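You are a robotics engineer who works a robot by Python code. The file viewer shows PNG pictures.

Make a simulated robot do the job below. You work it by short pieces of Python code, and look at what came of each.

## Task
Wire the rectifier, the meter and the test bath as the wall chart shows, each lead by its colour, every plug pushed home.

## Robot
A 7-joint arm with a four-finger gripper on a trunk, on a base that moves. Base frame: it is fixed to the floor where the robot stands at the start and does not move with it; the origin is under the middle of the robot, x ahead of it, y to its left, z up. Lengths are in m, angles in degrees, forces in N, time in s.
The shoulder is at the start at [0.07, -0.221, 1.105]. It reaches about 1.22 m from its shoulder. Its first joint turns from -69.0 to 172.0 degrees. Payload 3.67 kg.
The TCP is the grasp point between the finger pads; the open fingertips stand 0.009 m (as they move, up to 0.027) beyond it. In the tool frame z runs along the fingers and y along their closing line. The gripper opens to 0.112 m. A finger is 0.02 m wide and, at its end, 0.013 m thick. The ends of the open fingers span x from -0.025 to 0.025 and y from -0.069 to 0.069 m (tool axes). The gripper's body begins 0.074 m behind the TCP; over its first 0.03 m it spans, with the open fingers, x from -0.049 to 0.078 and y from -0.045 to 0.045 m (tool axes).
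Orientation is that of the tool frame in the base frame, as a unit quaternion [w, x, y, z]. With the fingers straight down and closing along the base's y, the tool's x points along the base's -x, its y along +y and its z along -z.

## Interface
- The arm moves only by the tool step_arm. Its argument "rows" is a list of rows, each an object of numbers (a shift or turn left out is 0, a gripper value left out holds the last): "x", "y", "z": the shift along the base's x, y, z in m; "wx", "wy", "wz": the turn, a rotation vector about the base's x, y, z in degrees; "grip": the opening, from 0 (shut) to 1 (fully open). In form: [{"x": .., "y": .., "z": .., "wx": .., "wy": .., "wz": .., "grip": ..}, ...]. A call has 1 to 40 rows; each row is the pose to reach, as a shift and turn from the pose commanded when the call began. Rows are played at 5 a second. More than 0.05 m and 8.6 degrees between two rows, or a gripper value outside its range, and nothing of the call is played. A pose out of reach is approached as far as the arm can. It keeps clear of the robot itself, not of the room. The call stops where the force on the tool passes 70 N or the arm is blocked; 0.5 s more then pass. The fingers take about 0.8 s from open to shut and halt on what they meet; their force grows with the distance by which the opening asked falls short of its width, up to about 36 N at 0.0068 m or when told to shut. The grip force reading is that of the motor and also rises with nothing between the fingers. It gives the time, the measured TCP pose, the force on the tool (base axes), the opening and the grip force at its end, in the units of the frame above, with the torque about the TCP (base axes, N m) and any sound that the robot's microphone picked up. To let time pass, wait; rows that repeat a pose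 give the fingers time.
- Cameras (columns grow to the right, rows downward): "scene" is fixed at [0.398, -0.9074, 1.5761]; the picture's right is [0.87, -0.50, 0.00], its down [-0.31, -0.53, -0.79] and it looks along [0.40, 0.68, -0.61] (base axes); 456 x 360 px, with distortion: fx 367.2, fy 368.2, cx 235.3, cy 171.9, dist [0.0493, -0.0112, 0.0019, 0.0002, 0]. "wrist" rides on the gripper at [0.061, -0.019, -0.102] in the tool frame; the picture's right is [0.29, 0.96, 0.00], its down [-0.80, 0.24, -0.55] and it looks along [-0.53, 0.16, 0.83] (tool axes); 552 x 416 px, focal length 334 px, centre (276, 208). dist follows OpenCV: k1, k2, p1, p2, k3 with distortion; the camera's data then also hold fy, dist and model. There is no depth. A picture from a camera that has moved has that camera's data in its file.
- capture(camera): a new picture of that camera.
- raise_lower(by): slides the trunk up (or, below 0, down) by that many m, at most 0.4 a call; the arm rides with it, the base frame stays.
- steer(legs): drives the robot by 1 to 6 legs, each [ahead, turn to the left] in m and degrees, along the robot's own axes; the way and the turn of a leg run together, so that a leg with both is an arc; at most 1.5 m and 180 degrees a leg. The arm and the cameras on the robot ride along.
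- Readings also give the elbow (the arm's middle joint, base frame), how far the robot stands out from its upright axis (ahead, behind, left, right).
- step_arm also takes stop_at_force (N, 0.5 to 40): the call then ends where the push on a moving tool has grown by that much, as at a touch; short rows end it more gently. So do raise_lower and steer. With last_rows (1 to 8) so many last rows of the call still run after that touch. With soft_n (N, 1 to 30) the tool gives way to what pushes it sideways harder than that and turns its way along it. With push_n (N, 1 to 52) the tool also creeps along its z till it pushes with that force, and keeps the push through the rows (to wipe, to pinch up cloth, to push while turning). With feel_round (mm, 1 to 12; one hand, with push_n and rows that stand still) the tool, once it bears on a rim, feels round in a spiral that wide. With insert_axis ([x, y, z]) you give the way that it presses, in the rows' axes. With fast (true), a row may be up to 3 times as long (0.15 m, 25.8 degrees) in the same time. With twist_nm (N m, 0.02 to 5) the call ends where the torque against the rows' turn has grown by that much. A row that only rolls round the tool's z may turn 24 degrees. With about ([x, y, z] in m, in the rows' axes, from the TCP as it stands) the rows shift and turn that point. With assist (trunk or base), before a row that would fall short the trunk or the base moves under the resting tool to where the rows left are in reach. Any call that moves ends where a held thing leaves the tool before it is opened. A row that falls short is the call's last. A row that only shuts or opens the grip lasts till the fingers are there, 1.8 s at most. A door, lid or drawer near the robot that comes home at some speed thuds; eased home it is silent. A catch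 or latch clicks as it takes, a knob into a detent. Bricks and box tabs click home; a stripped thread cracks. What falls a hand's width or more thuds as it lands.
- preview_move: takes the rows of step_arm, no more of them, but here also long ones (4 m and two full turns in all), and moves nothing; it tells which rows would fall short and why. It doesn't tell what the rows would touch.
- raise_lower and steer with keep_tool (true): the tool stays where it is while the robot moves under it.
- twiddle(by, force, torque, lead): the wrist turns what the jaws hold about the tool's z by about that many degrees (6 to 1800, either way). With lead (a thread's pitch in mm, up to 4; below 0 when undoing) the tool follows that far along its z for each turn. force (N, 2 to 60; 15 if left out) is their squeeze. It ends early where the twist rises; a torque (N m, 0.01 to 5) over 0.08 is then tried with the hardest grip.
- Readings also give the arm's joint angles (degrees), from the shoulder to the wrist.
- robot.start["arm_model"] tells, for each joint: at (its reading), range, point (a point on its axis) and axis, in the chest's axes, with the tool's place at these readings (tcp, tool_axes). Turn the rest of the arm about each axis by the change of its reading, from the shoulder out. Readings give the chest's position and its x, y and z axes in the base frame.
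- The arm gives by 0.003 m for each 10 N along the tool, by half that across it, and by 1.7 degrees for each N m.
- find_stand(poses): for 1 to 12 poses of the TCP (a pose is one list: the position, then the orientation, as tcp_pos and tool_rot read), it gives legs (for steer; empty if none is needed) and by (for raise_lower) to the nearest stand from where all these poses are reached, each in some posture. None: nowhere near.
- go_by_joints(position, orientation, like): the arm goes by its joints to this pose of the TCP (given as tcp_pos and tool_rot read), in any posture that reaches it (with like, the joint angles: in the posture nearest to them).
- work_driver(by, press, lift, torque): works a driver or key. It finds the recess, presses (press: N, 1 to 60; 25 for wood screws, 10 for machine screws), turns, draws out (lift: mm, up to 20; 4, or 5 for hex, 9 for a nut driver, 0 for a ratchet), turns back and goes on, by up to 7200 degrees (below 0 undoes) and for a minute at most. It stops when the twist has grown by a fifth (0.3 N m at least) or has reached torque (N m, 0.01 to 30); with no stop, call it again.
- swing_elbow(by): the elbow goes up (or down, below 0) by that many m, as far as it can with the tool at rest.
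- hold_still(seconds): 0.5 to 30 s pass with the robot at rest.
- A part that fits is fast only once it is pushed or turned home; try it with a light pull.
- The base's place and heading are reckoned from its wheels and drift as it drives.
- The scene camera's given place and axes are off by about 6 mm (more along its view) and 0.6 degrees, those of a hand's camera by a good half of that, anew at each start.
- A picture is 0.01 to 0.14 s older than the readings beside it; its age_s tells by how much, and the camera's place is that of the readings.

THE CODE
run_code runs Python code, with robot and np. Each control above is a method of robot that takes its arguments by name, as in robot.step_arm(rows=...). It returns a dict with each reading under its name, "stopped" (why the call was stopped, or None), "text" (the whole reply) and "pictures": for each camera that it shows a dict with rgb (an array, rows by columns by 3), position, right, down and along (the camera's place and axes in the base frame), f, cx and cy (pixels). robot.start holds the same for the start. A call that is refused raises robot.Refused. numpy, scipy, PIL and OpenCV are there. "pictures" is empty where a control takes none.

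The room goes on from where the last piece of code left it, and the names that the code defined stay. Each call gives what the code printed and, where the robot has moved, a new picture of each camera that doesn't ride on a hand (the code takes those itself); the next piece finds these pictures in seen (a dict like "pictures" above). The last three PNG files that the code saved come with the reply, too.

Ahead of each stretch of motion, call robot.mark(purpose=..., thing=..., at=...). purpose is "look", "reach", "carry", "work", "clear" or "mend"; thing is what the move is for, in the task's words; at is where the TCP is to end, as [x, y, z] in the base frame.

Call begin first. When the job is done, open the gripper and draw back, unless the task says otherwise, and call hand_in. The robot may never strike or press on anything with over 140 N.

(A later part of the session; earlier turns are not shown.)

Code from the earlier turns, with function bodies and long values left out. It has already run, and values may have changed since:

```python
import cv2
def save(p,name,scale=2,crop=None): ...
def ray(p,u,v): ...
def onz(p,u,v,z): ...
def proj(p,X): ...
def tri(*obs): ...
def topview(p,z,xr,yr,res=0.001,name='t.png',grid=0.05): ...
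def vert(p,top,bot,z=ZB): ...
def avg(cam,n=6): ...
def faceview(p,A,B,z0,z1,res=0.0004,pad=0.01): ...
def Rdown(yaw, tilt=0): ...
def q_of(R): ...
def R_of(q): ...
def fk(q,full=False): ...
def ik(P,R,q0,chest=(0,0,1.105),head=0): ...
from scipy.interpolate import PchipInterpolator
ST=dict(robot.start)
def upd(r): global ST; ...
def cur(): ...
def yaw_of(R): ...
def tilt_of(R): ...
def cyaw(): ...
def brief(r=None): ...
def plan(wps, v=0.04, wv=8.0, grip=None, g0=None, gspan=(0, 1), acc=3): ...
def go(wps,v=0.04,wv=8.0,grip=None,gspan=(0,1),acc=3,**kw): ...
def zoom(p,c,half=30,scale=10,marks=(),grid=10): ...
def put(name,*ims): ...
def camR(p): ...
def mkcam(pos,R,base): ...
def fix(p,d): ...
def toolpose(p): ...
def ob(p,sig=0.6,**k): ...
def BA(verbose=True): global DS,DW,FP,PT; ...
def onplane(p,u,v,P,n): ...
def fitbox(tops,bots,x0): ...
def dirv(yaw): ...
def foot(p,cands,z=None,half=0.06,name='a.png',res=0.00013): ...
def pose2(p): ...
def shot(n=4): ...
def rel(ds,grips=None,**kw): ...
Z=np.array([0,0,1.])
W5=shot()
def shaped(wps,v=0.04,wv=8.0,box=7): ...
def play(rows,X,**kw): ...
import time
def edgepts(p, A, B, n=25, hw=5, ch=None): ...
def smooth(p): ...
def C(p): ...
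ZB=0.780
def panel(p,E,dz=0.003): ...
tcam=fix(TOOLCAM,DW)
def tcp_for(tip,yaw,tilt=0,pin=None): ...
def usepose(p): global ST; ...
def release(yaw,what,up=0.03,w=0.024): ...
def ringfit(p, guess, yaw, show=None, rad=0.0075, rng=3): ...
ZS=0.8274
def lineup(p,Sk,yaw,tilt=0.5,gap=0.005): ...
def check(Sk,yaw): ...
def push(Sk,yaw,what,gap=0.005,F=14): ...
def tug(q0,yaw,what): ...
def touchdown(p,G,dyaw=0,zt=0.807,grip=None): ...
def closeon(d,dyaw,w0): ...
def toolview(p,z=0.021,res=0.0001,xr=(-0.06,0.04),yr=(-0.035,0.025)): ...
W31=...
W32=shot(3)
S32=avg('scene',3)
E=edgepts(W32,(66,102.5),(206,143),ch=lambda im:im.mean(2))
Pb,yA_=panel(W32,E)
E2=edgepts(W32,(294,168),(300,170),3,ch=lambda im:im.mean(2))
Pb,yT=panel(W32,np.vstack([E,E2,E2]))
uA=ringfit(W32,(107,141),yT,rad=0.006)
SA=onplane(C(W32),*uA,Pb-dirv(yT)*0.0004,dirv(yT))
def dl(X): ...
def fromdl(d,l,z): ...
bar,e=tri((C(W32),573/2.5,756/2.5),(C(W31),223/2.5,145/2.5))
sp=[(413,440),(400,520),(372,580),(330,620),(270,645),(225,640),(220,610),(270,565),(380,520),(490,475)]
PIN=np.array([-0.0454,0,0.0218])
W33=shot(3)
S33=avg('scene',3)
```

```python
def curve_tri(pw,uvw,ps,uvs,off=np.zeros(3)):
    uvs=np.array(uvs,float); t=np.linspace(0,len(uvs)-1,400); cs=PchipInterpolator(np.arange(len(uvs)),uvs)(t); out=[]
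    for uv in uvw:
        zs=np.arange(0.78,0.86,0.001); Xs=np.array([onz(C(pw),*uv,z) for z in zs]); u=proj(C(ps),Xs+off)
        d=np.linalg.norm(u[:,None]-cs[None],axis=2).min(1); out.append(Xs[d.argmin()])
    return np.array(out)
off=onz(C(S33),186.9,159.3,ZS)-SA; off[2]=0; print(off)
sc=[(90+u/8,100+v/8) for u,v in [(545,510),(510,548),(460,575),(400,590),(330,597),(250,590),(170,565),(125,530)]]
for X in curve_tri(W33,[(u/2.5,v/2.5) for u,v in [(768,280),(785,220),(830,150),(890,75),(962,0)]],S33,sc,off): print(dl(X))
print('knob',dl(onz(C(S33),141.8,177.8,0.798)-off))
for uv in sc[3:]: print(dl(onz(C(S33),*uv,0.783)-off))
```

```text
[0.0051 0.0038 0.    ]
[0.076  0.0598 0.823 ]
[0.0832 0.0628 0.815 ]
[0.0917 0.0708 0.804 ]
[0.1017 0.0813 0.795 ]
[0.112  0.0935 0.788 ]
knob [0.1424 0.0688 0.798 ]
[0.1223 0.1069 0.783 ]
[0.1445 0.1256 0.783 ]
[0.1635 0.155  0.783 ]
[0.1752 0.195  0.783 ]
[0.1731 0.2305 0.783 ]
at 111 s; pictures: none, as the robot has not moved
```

```python
E=np.vstack([edgepts(W33,(122,206.5),(172,206.5),ch=lambda im:im.mean(2)),edgepts(W33,(408,206.5),(462,207),ch=lambda im:im.mean(2))]); Pb2,y_=panel(W33,E,0.002); print(dl(Pb2),y_)
SA=onz(C(W32),*uA,ZS)
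usepose(W33); T=tcp_for(SA-dirv(yT)*0.006,yT,2.5)
go([[*fromdl(0.054,0.014,0.852),8,2.5],[*T,yT,2.5]],v=0.012,wv=5)
W34,hp=check(SA,yT); S34=avg('scene',3); save(S34,'c.png',8,(90,100,210,220))
```

```text
[-0.0008  0.0543  0.782 ] 19.307882884259286
t 113.1 pos [0.7255 0.0184 0.8472] yaw 19.5 tilt 2.2 F [0.2, -0.3, -0.8] M [0.02, 0.02, 0.01] w 0.0123 ff 35.9 stop None q [95.0, 12.4, 45.6, 90.5, 93.5, 45.5, -124.5]
mount [ 0.0626 -0.0199 -0.1021] [-28.9772 -21.5817  70.965 ]
tip-socket along,left,up [-0.0061  0.0008 -0.0006]
ring [249.4778 258.4955] corr 0.82
hole in tool minus pin [-0.0062 -0.0008 -0.    ]
zoom origin 228 230 scale 16
at 113 s; pictures: scene, a.png, c.png
```

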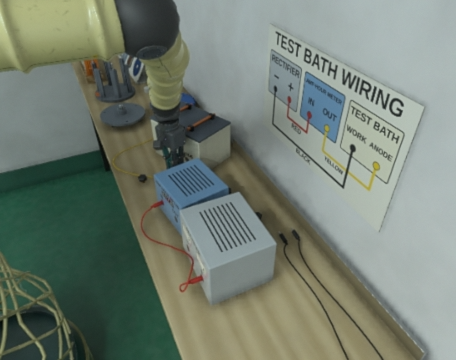

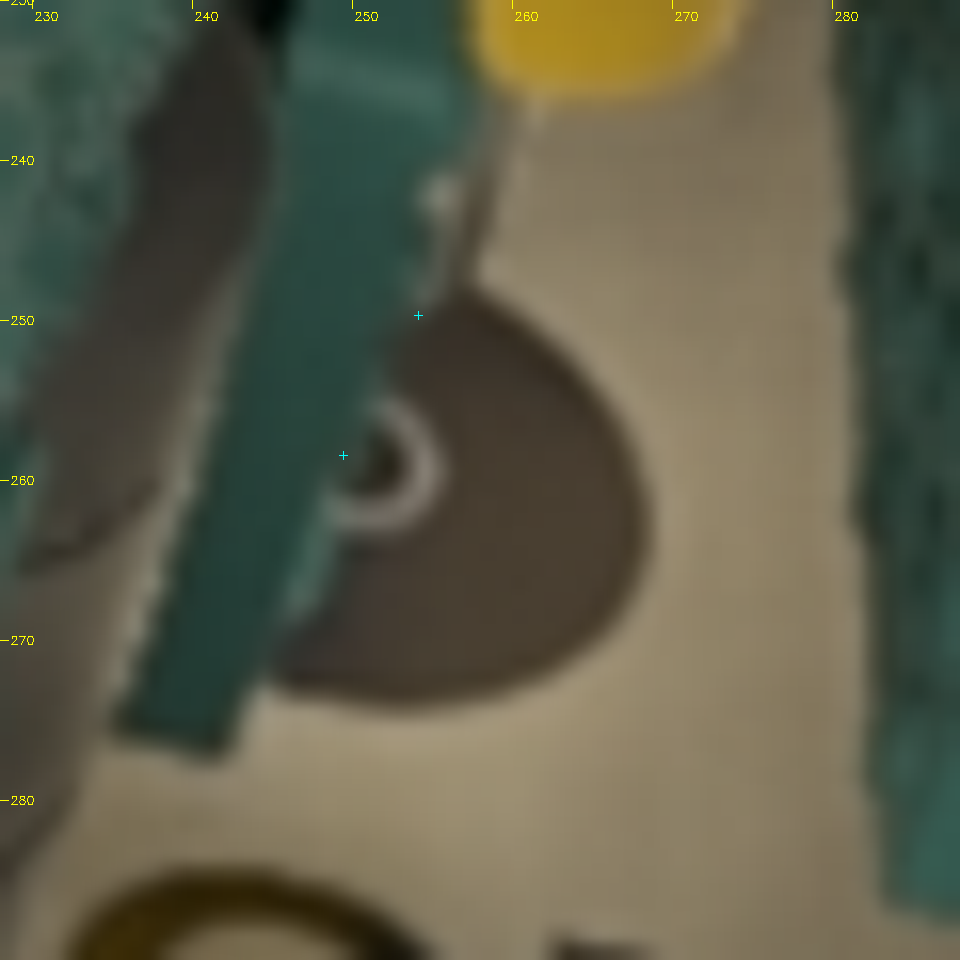

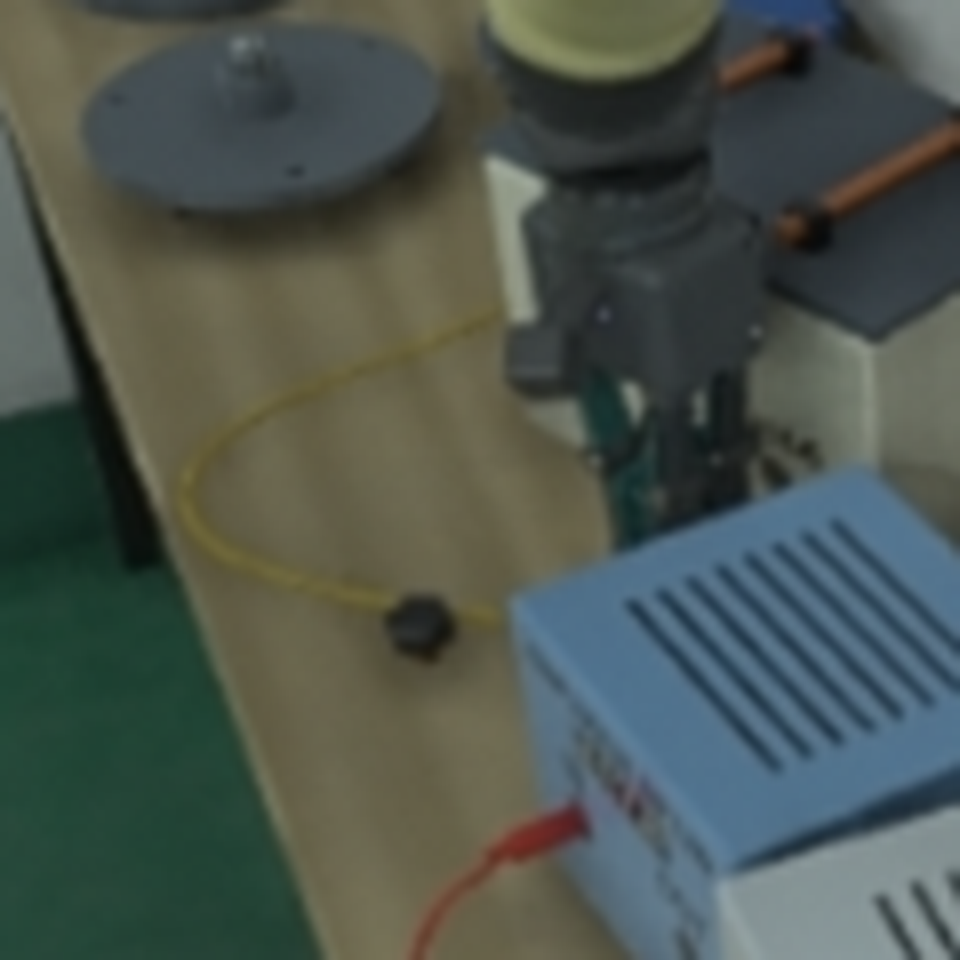

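```python
def push(Sk,yaw,what,gap=0.005,F=14,left=0,up=0):
    n=dirv(yaw); H=tcp_for(Sk+n*0.014,yaw,tilt_of(cur()[1])); c=dirv(yaw+90)*left+Z*up
    robot.mark(purpose='work',thing=what,at=list(map(float,H)))
    r=rel([n*d+c for d in np.arange(0.002,gap+0.0215,0.002)],stop_at_force=F)
    q=shot(3); P,R=pose2(q); e=P+R.apply(PIN)-Sk; print('tip-socket along,left,up',np.array([e@n,e@dirv(yaw+90),e[2]]))
    put('a.png',zoom(q,(262,240),30,16,[proj(C(q),Sk),proj(tcam,PIN+[0.014,0,0])])); return q
W35=push(SA,yT,'yellow plug into the test bath ANODE',0.006,left=-0.0006,up=0.0003)
S35=avg('scene',3); save(S35,'c.png',8,(90,100,210,220))
```

```text
t 115.0 pos [0.731  0.0189 0.8474] yaw 19.3 tilt 1.8 F [-2.9, -1.0, 0.0] M [-0.01, 0.06, 0.0] w 0.0123 ff 35.3 stop stopped in row 7: the force on the tool changed by as much as was asked; the commanded pose now lies on the row's line, as far along as the tool got q [94.6, 12.3, 46.2, 89.3, 94.8, 46.3, -126.1]
["joints allow a turn about the tool's z of: [340.0, -40.0]", "stopped in row 7: the force on the tool changed by as much as was asked; the commanded pose now lies on the row's line, as far along as the tool got"]
mount [ 0.0617 -0.0187 -0.1031] [-29.0293 -21.5053  70.9259]
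tip-socket along,left,up [-0.0005  0.0001 -0.0002]
zoom origin 232 210 scale 16
at 115 s; pictures: scene, a.png, c.png
```

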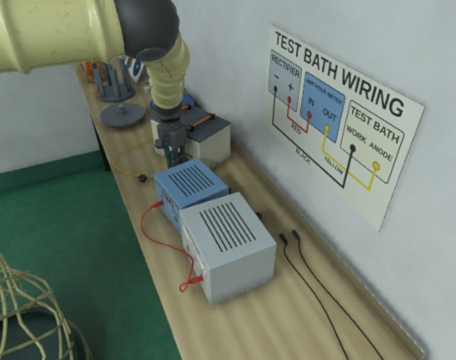

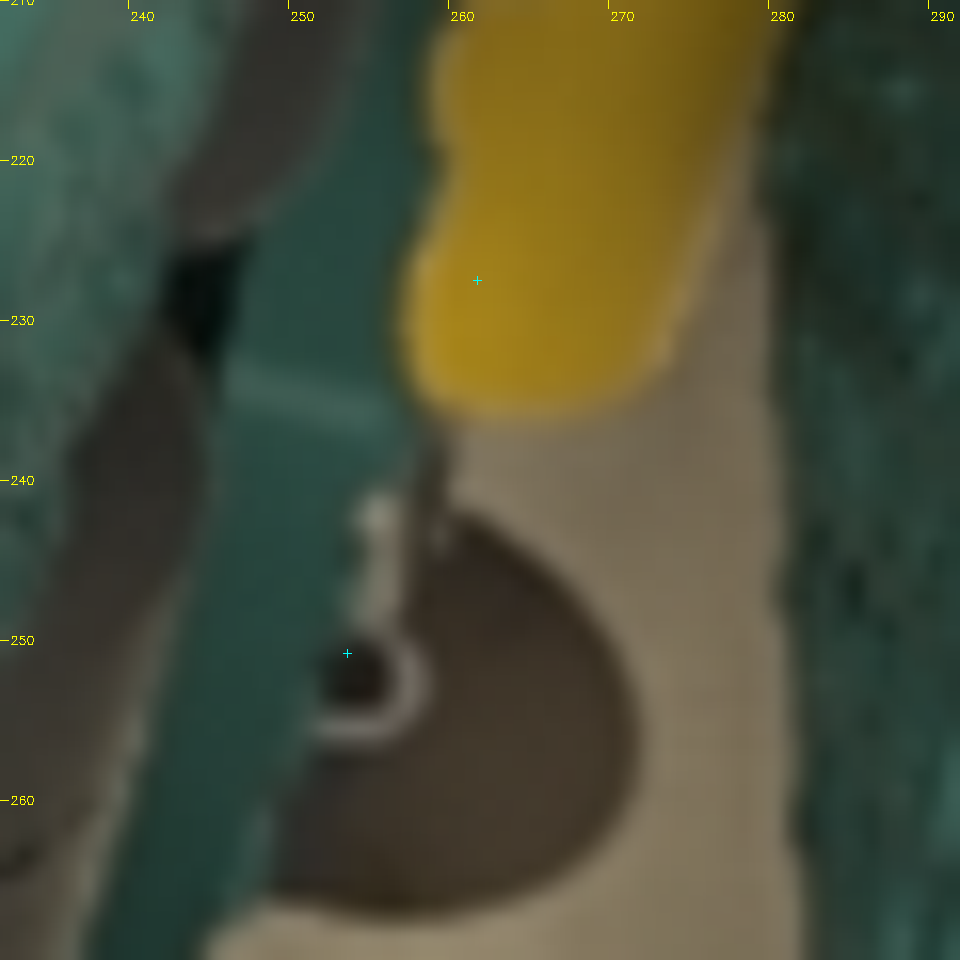

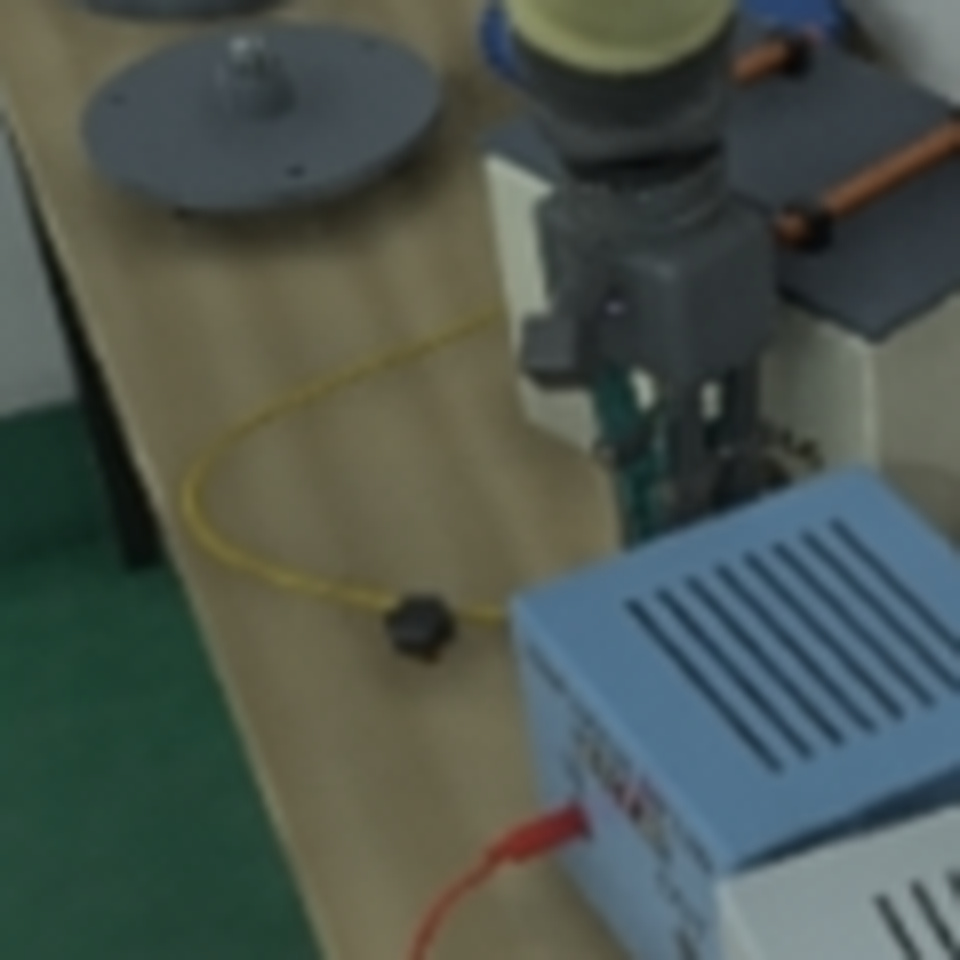

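```python
h=onplane(tcam,253.2,252.2,PIN,np.array([1.,0,0]))-PIN; print(h)
n=dirv(yT); robot.mark(purpose='mend',thing='yellow plug at the test bath ANODE',at=list(map(float,cur()[0]+Z*0.002)))
c=dirv(yT+90)*h[1]-Z*h[2]
r=rel([-n*0.0012,-n*0.0012+c])
W36,hp=check(SA,yT)
```

```text
[ 0.     -0.0003 -0.0019]
t 115.9 pos [0.7315 0.0185 0.8493] yaw 19.3 tilt 2.4 F [0.7, 0.1, -1.0] M [0.01, -0.03, 0.02] w 0.0123 ff 36.0 stop None q [95.0, 12.4, 46.0, 89.9, 94.0, 45.9, -125.2]
["joints allow a turn about the tool's z of: [340.0, -40.0]"]
mount [ 0.0615 -0.0194 -0.1036] [-28.7713 -21.4829  70.993 ]
tip-socket along,left,up [-0.     -0.001   0.0023]
ring [255.3929 248.3043] corr 0.71
hole in tool minus pin [0.001  0.0004 0.    ]
zoom origin 228 230 scale 16
at 116 s; pictures: scene, a.png
```

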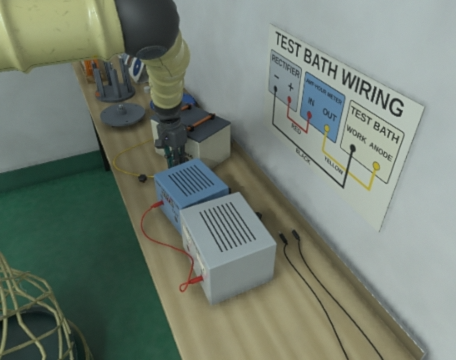

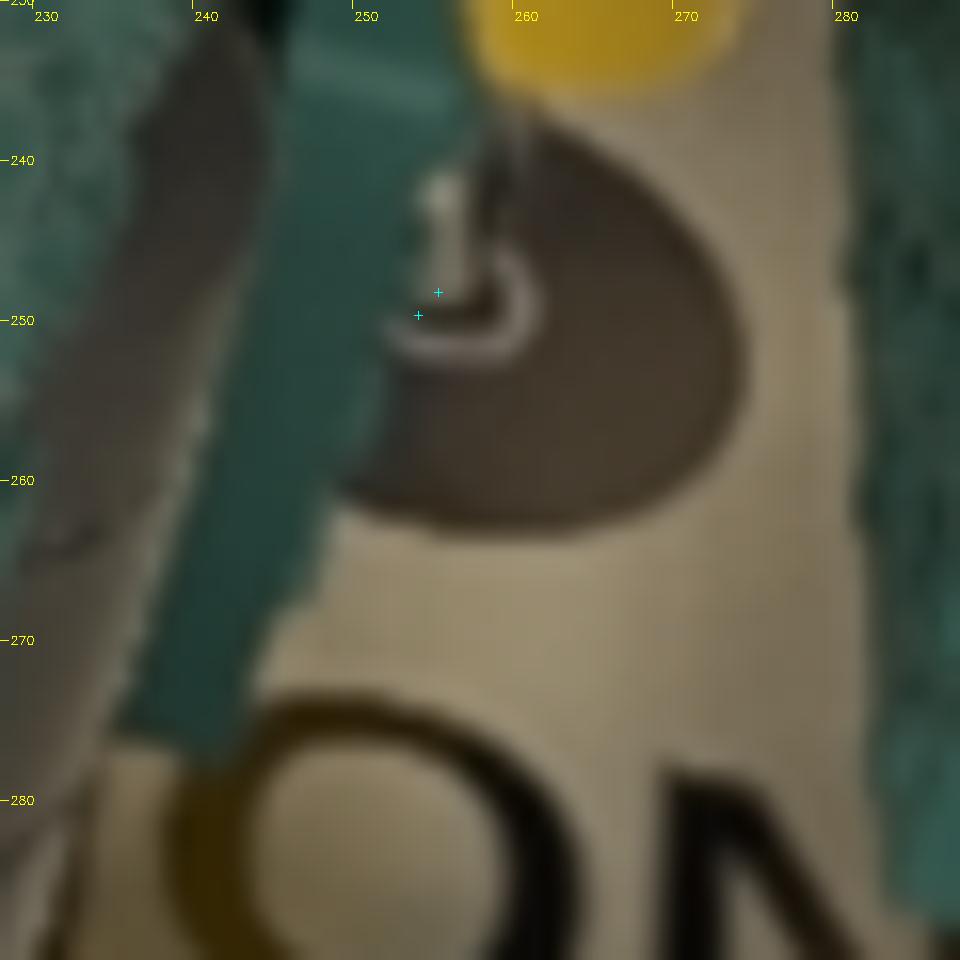

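```python
n=dirv(yT); c=dirv(yT+90)*0.0004-Z*0.0006
robot.mark(purpose='work',thing='yellow plug into the test bath ANODE',at=list(map(float,cur()[0]+n*0.015)))
r=rel([c]+[n*d+c for d in np.arange(0.002,0.0225,0.002)],stop_at_force=14)
W37=shot(3); P,R=pose2(W37); e=P+R.apply(PIN)-SA; print(np.array([e@n,e@dirv(yT+90),e[2]]))
put('a.png',zoom(W37,(262,240),30,16)); S37=avg('scene',3); save(S37,'c.png',8,(90,100,210,220))
```

```text
t 118.8 pos [0.7434 0.0224 0.8508] yaw 19.1 tilt 1.9 F [-3.1, -3.5, 2.7] M [-0.02, 0.01, -0.07] w 0.0123 ff 34.9 stop stopped in row 12: the force on the tool changed by as much as was asked; the commanded pose now lies on the row's line, as far along as the tool got q [94.3, 11.8, 46.8, 87.4, 95.7, 47.1, -127.3]
["joints allow a turn about the tool's z of: [340.0, -40.0]", 'heard: snap', "stopped in row 12: the force on the tool changed by as much as was asked; the commanded pose now lies on the row's line, as far along as the tool got"]
mount [ 0.0602 -0.0183 -0.1022] [-28.9526 -21.4637  70.9566]
[ 0.0131 -0.0008  0.0028]
zoom origin 232 210 scale 16
at 119 s; pictures: scene, a.png, c.png
```

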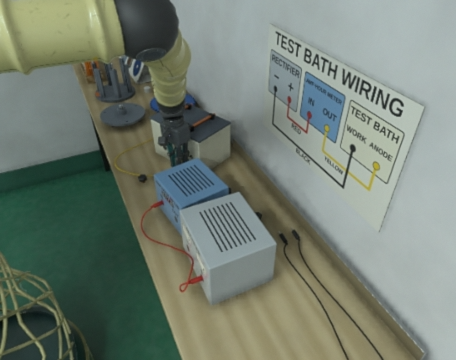

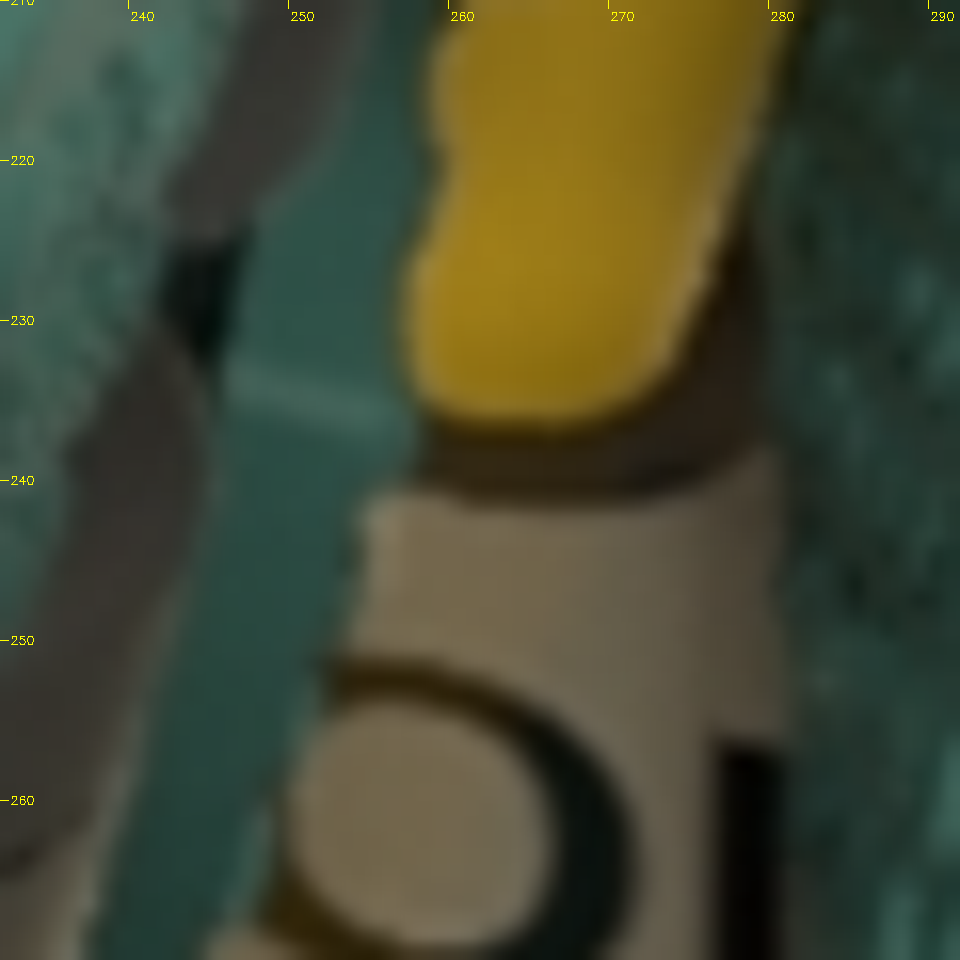

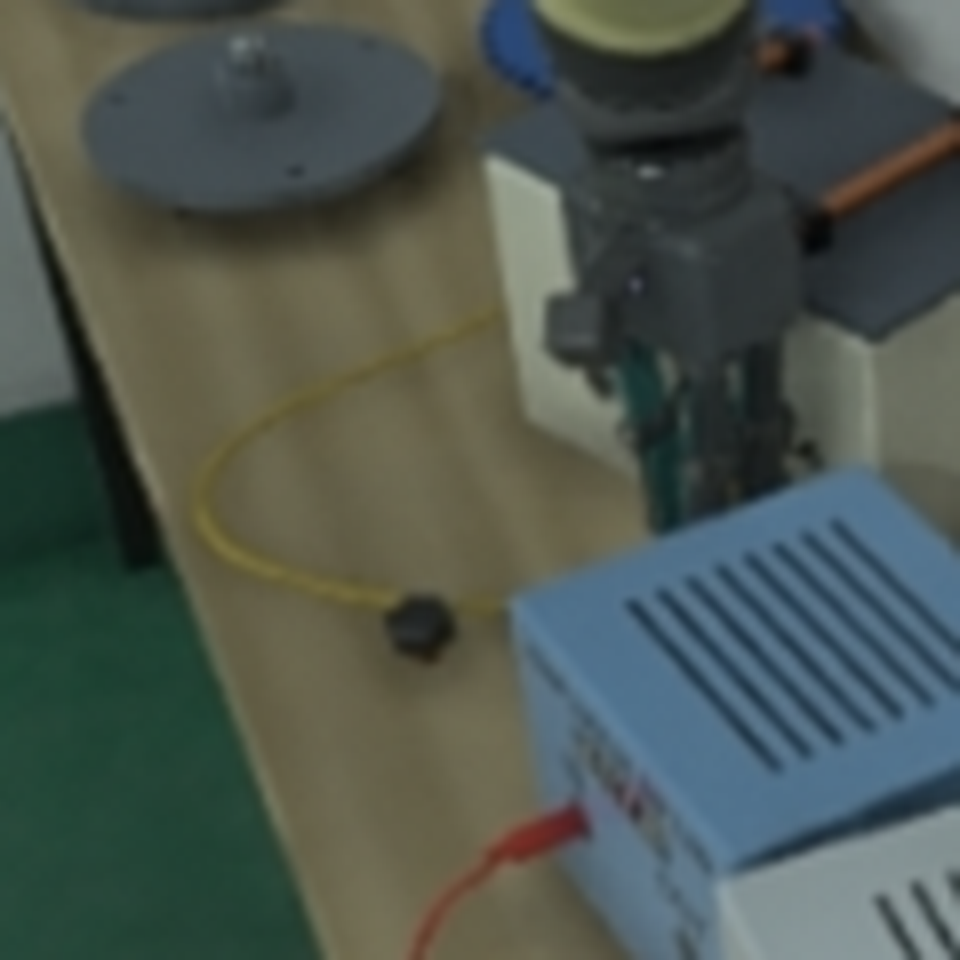

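```python
F,df=tug(W37,yT,'yellow plug in the test bath ANODE')
if F>1.0 and df<4:
    r=release(yT,'yellow plug in the test bath ANODE'); W38=shot(3); save(W38,'a.png',2)
    usepose(W38)
    robot.mark(purpose='reach',thing='yellow lead, second plug',at=[0.78,0.30,0.808])
    wp=[[0.685,0.10,0.94,19,0],[0.675,0.24,0.95,19,0],[0.755,0.305,0.92,19,0]]
    rows,X=plan(wp); pv=robot.preview_move(rows=rows)['text']; print(pv)
    r=go(wp); W39=shot(3); save(W39,'b.png',2)
    topview(C(W39),ZB+.006,(0.68,0.90),(0.18,0.42),0.00022,'c.png',0.02)
```

```text
t 119.9 pos [0.7433 0.022  0.8505] yaw 19.6 tilt 2.6 F [-0.7, -1.1, 1.9] M [-0.02, -0.08, -0.1] w 0.0123 ff 35.8 stop None q [94.4, 12.0, 46.8, 87.7, 95.2, 46.5, -127.3]
['mean force: [-0.78, -1.33, 1.89]', "joints allow a turn about the tool's z of: [340.0, -40.0]"]
mount [ 0.0605 -0.0195 -0.1023] [-28.87   -21.3433  71.1171]
zoom origin 238 219 scale 14
zoom origin 238 219 scale 14
pull -1.1756648890524077 picture change 3.6594444444444445
at 120 s; pictures: scene, a.png
```

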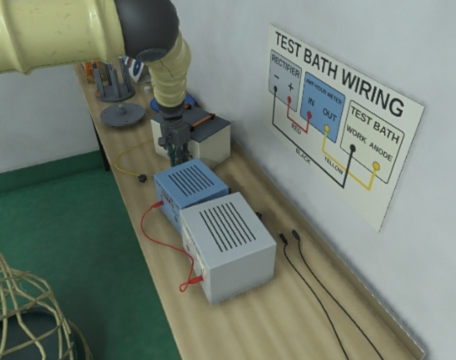

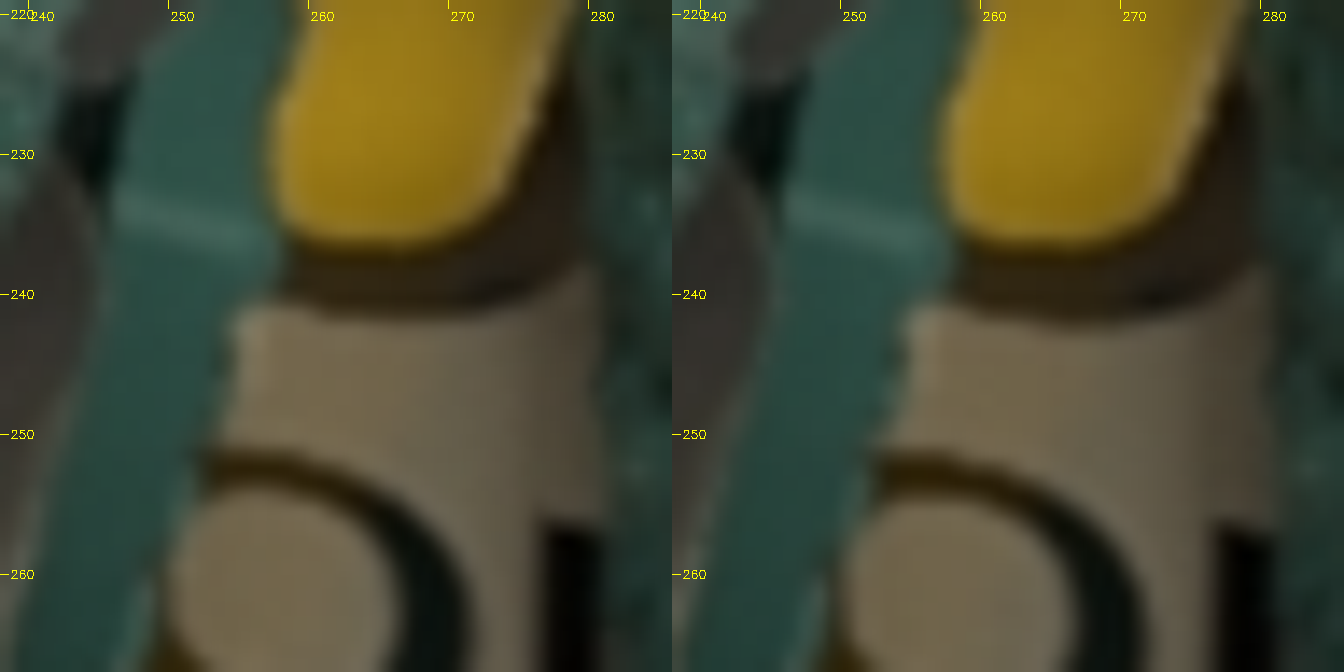

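```python
def tug(q0,yaw,what,k=3000,d=None):
    n=dirv(yaw); P,_=cur(); f=-np.array(ST['force'])@n
    d=d or float(np.clip((f+2.6)/k,0.0007,0.003))
    robot.mark(purpose='work',thing=what+', light pull',at=list(map(float,P)))
    r=rel([-n*d*a for a in (0.5,1,1,1,1)])
    q=shot(3); put('t.png',zoom(q0,(262,243),24,14),zoom(q,(262,243),24,14))
    a=q0['rgb'][238:268,257:278].mean(2).astype(np.float32); b=q['rgb'][232:280,253:282].mean(2).astype(np.float32)
    m=cv2.matchTemplate(b,a,cv2.TM_CCOEFF_NORMED); sh=np.unravel_index(m.argmax(),m.shape)[0]-6
    F=np.array(r['mean force'])@n; print('pull',F,'panel shift px',sh,m.max()); return F,abs(sh)
F,df=tug(W37,yT,'yellow plug in the test bath ANODE',d=0.0013)
if F>1.0 and df<1:
    r=release(yT,'yellow plug in the test bath ANODE'); W38=shot(3); save(W38,'a.png',2)
    usepose(W38)
    robot.mark(purpose='reach',thing='yellow lead, second plug',at=[0.78,0.30,0.808])
    wp=[[0.685,0.10,0.94,19,0],[0.675,0.24,0.95,19,0],[0.755,0.305,0.92,19,0]]
    rows,X=plan(wp); pv=robot.preview_move(rows=rows)['text']; print(pv)
    r=go(wp); W39=shot(3); save(W39,'b.png',2)
    topview(C(W39),ZB+.006,(0.68,0.90),(0.18,0.42),0.00022,'c.png',0.02)
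```

```text
t 121.0 pos [0.7432 0.0219 0.8503] yaw 19.6 tilt 2.7 F [2.9, 1.1, 2.8] M [0.07, -0.09, 0.0] w 0.0123 ff 35.3 stop None q [94.4, 12.1, 46.7, 87.9, 95.0, 46.2, -127.1]
['mean force: [3.08, 0.84, 2.17]', "joints allow a turn about the tool's z of: [340.0, -40.0]"]
mount [ 0.0611 -0.0184 -0.1023] [-28.8926 -21.4569  71.0275]
zoom origin 238 219 scale 14
zoom origin 238 219 scale 14
pull 3.18455797187735 panel shift px 1 0.9763357
at 121 s; pictures: scene, t.png
```

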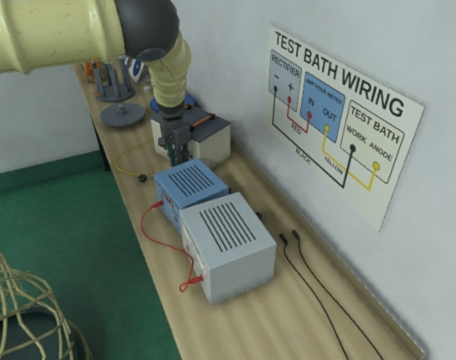

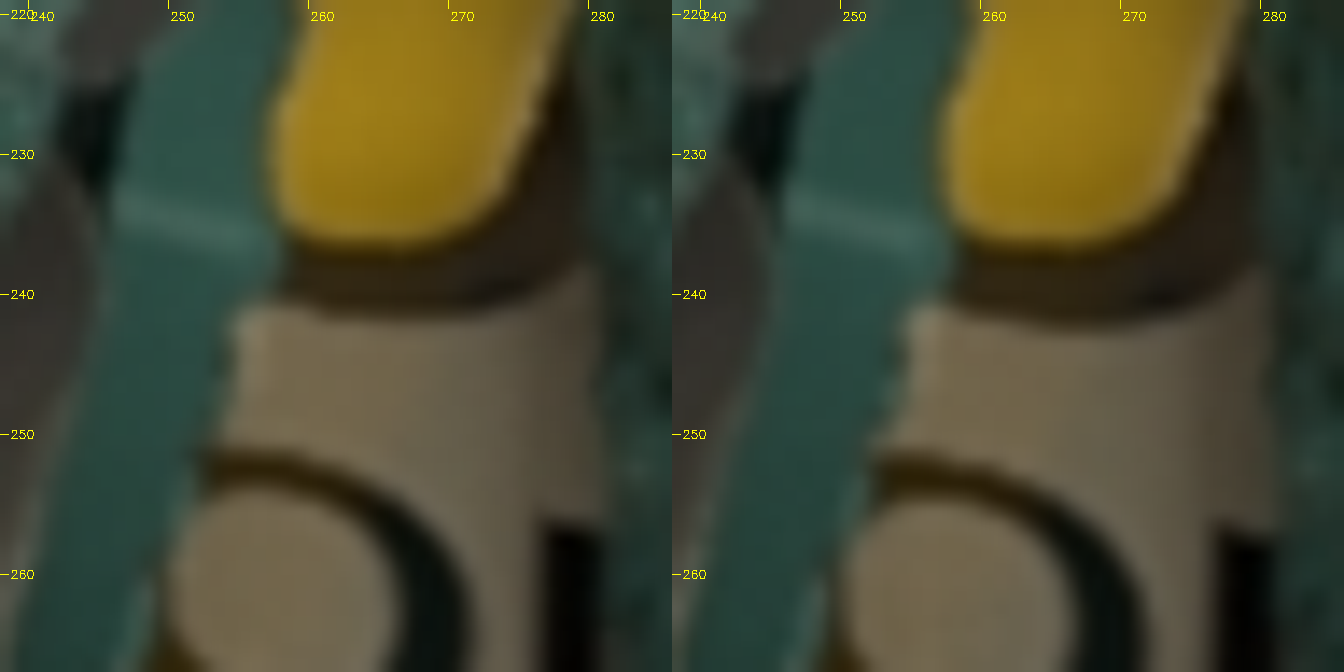

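```python
def release(yaw,what,up=0.03,w=0.024):
    P,_=cur(); n=dirv(yaw)
    robot.mark(purpose='clear',thing=what,at=list(map(float,P-n*0.008+Z*up)))
    return rel([0*Z,-n*0.002+Z*0.008,-n*0.005+Z*up*0.65,-n*0.008+Z*up],grips=[w/0.112,None,None,None])
r=release(yT,'yellow plug in the test bath ANODE'); W38=shot(3); save(W38,'a.png',2)
usepose(W38)
robot.mark(purpose='reach',thing='yellow lead, second plug',at=[0.78,0.30,0.808])
wp=[[0.685,0.10,0.94,19,0],[0.675,0.24,0.95,19,0],[0.755,0.305,0.92,19,0]]
rows,X=plan(wp); pv=robot.preview_move(rows=rows)['text']; print(pv)
r=go(wp); W39=shot(3); save(W39,'b.png',2)
topview(C(W39),ZB+.006,(0.68,0.90),(0.18,0.42),0.00022,'c.png',0.02)
```

```text
t 122.5 pos [0.7347 0.0194 0.8794] yaw 19.6 tilt 2.3 F [-0.8, 0.3, 0.1] M [-0.01, 0.0, 0.0] w 0.0238 ff 0.0 stop None q [97.0, 13.1, 47.1, 91.1, 95.5, 47.6, -126.2]
["joints allow a turn about the tool's z of: [340.0, -40.0]"]
mount [ 0.062  -0.0203 -0.1016] [-28.8273 -21.5933  70.9234]
every row is in reach
t 125.3 pos [0.7525 0.3064 0.9216] yaw 19.0 tilt -0.0 F [0.0, -0.3, -0.8] M [0.05, 0.0, 0.01] w 0.0238 ff 0.1 stop None q [90.5, -12.6, 57.7, 61.7, 107.2, 62.2, -129.8]
mount [ 0.0607 -0.0196 -0.1024] [-28.7972 -21.3317  71.0277]
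at 125 s; pictures: scene, a.png, b.png, c.png
```

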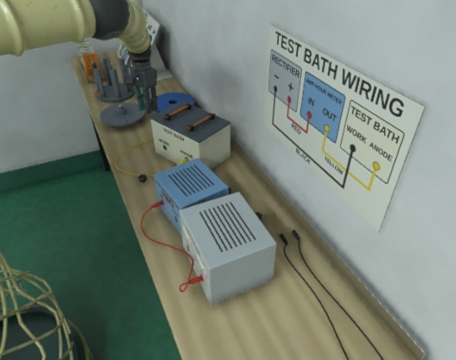

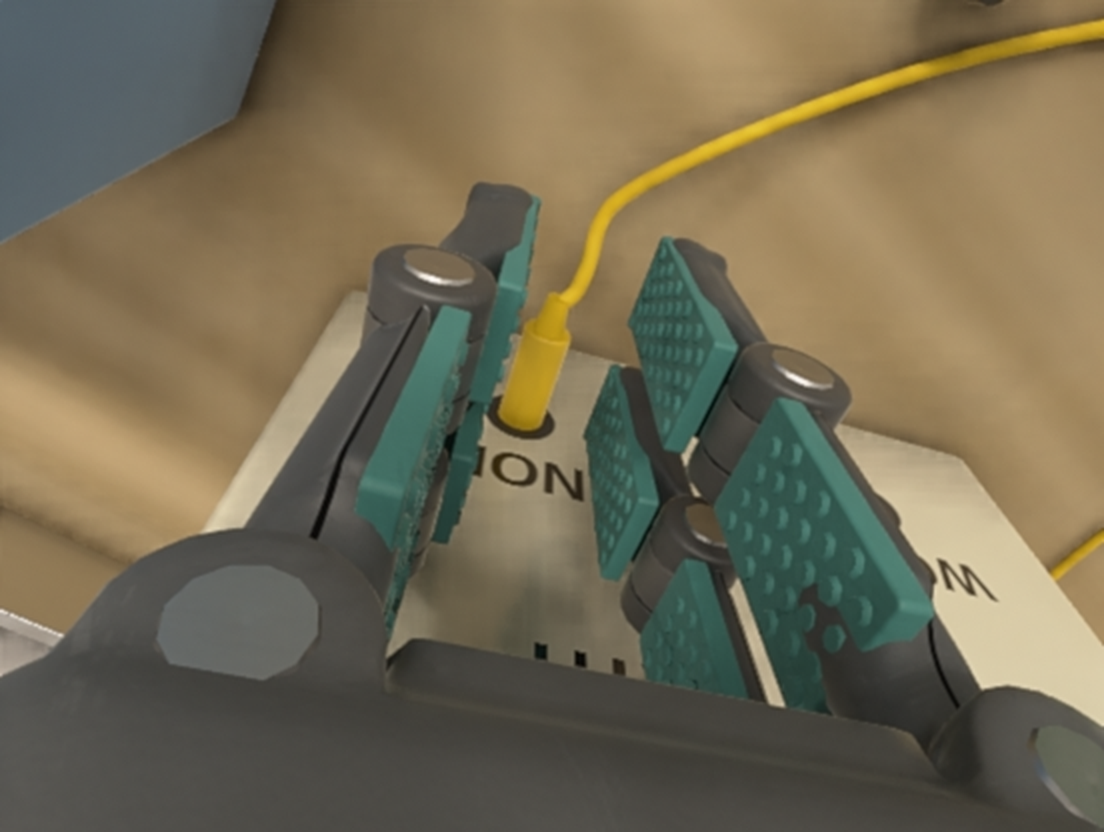

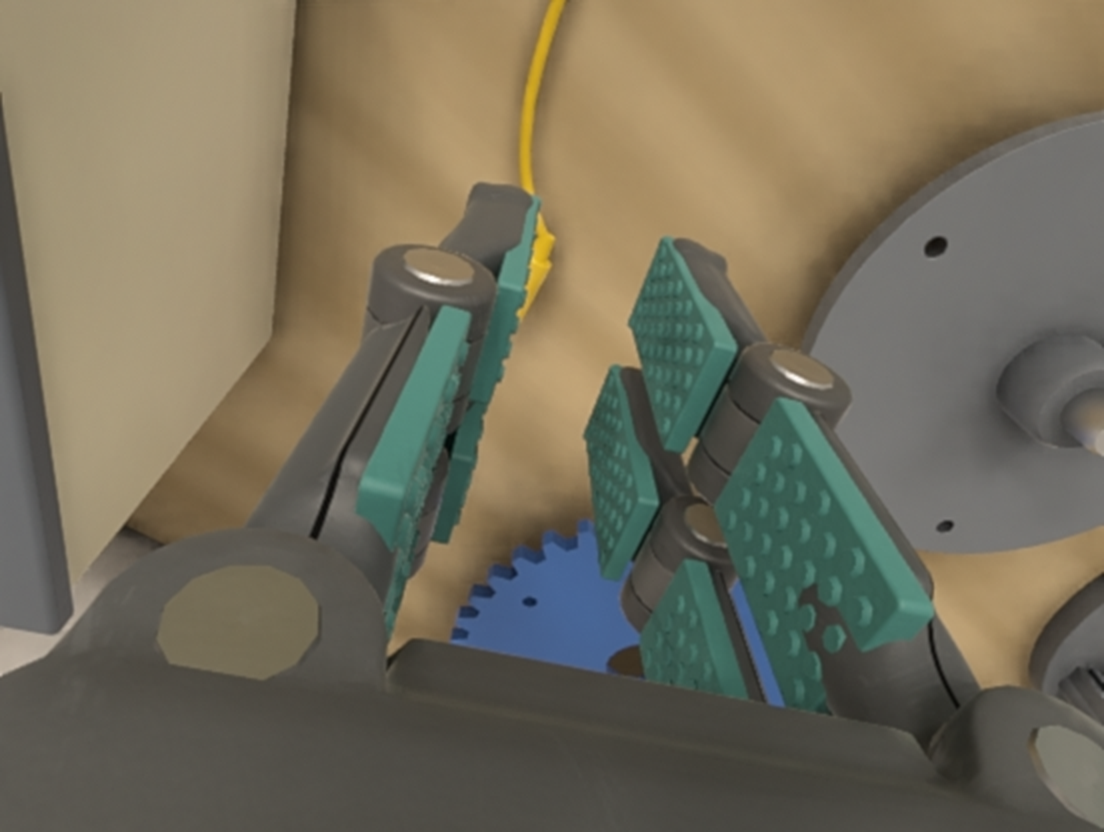

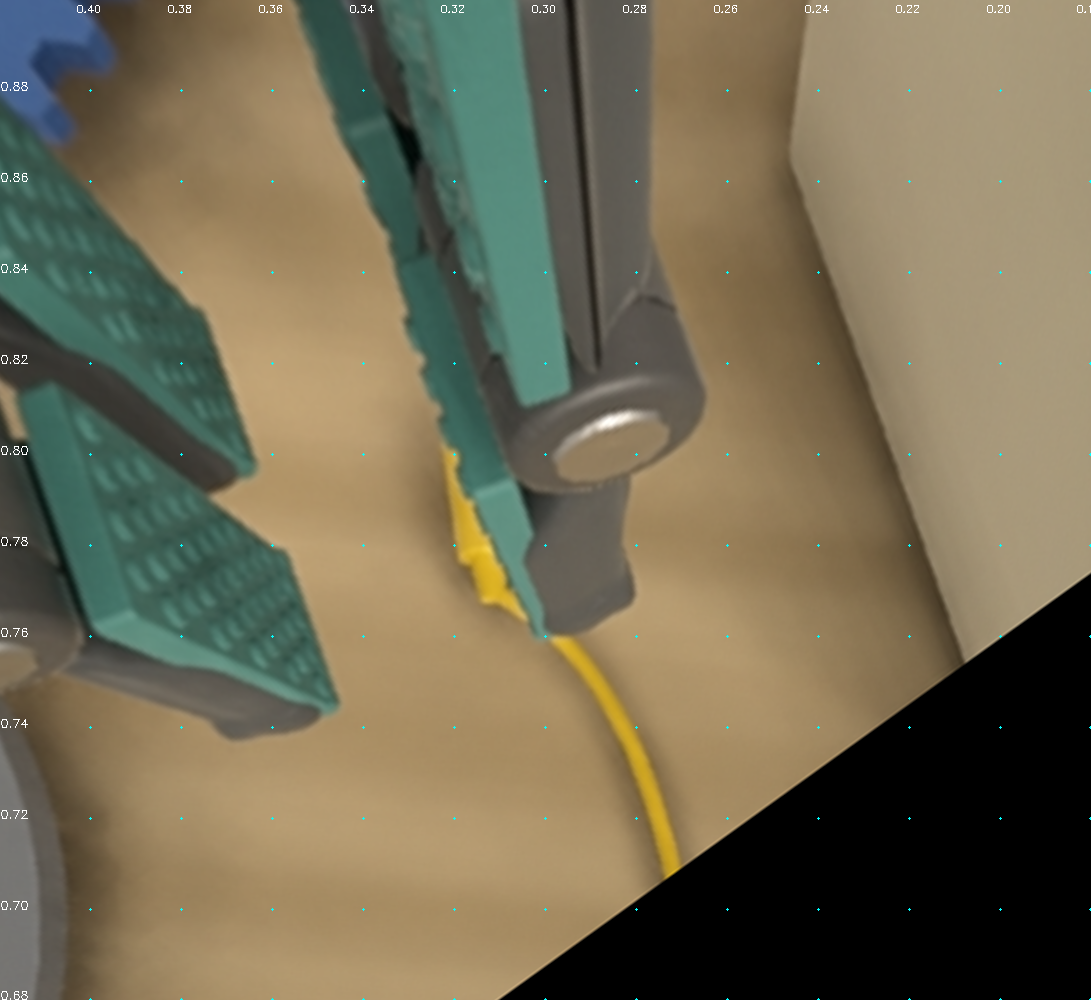

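```python
usepose(W39)
y2=10; G=np.array([0.768,0.3115,0])+dirv(y2)*0.006
a=G+dirv(y2-90)*0.007
r=go([[a[0],a[1],0.828,y2]],v=0.025,grip=0.036/0.112)
W40=shot(3); save(W40,'b.png',2)
foot(C(W40),[(G,y2,0.0125),(pose2(W40)[0],cyaw(),0.036)],z=ZB+0.006)
```

```text
t 127.0 pos [0.7763 0.3058 0.8257] yaw 9.8 tilt 0.0 F [0.1, 0.7, -0.2] M [0.0, 0.03, -0.03] w 0.0342 ff 0.1 stop None q [81.0, -16.1, 55.3, 48.4, 105.9, 60.3, -127.4]
mount [ 0.0607 -0.0189 -0.1039] [-28.7673 -21.6032  70.907 ]
at 127 s; pictures: scene, b.png, a.png
```

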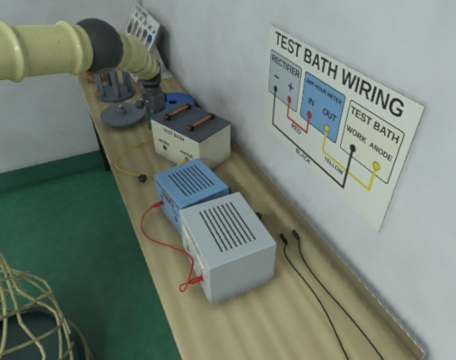

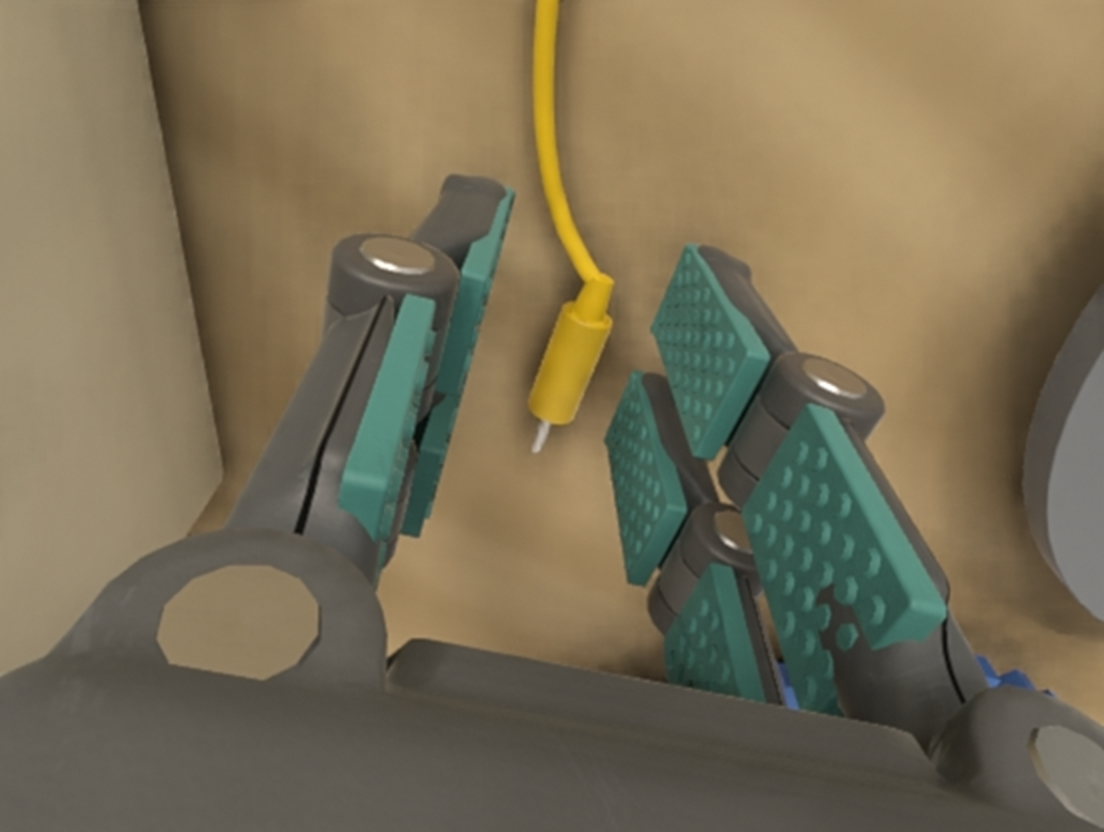

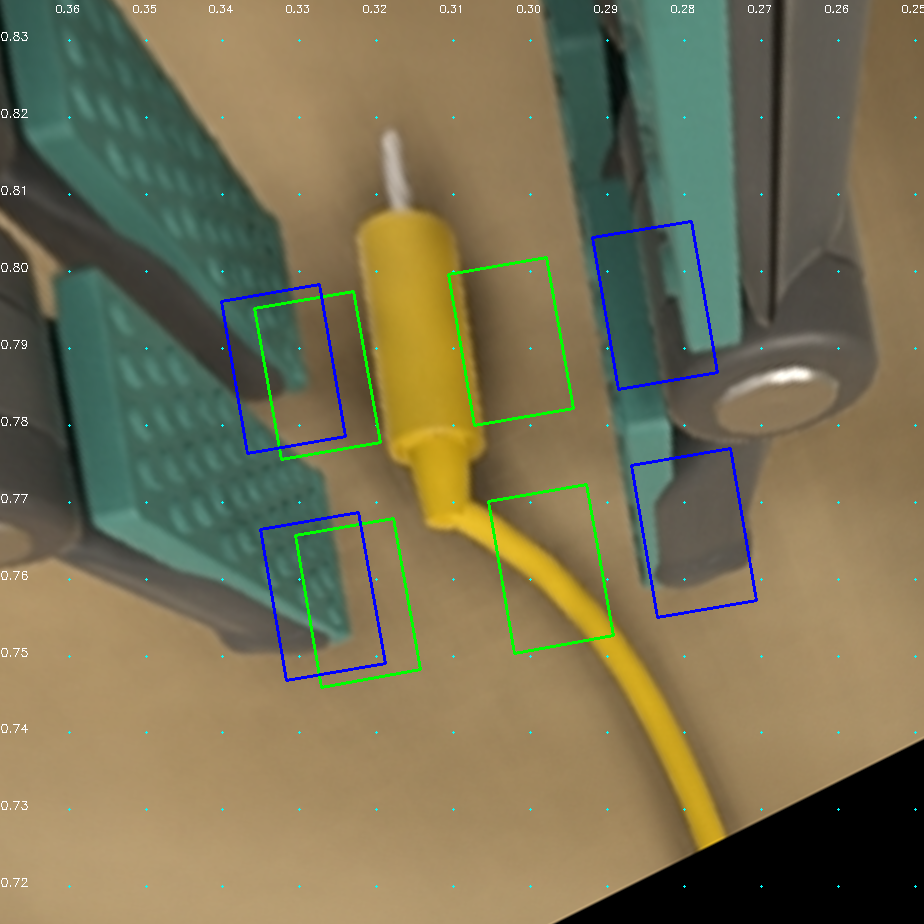

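```python
P,_=pose2(W40); G=np.array([0.8185,0.318,0])-dirv(7.8)*0.0445
r=touchdown(W40,P,0)
W41=shot(2); P,R=pose2(W41); d=G-P; d[2]=0; print(P,d)
if r['stopped'] and P[2]<0.811:
    rows=[dict(x=float(d[0]*k),y=float(d[1]*k),z=0.001,wz=float(-2*k),grip=float(w/0.112)) for k,w in ((0.33,0.029),(0.66,0.023),(1,0.017),(1,0),(1,0))]
    r=upd(robot.step_arm(rows=rows)); brief(r)
    W42=shot(3); put('a.png',toolview(W5),toolview(W42),toolview(W41))
```

```text
t 129.2 pos [0.776  0.3072 0.807 ] yaw 9.9 tilt 0.0 F [-0.4, -0.3, 0.5] M [-0.01, 0.0, -0.03] w 0.0342 ff 0.0 stop stopped in row 9: the force on the tool changed by as much as was asked; the commanded pose now lies on the row's line, as far along as the tool got q [79.4, -17.1, 54.0, 45.9, 106.6, 59.4, -128.7]
mount [ 0.0606 -0.0197 -0.1024] [-28.9188 -21.501   71.0768]
[0.7765 0.3066 0.8067] [-0.0021  0.0054  0.    ]
t 130.8 pos [0.7743 0.312  0.8081] yaw 8.0 tilt -0.1 F [0.3, 0.0, 0.8] M [0.0, 0.03, 0.03] w 0.0123 ff 35.2 stop None q [79.3, -17.7, 54.0, 45.4, 106.7, 59.7, -126.8]
mount [ 0.0618 -0.0192 -0.1016] [-28.9731 -21.6718  71.0028]
at 131 s; pictures: scene, a.png
```

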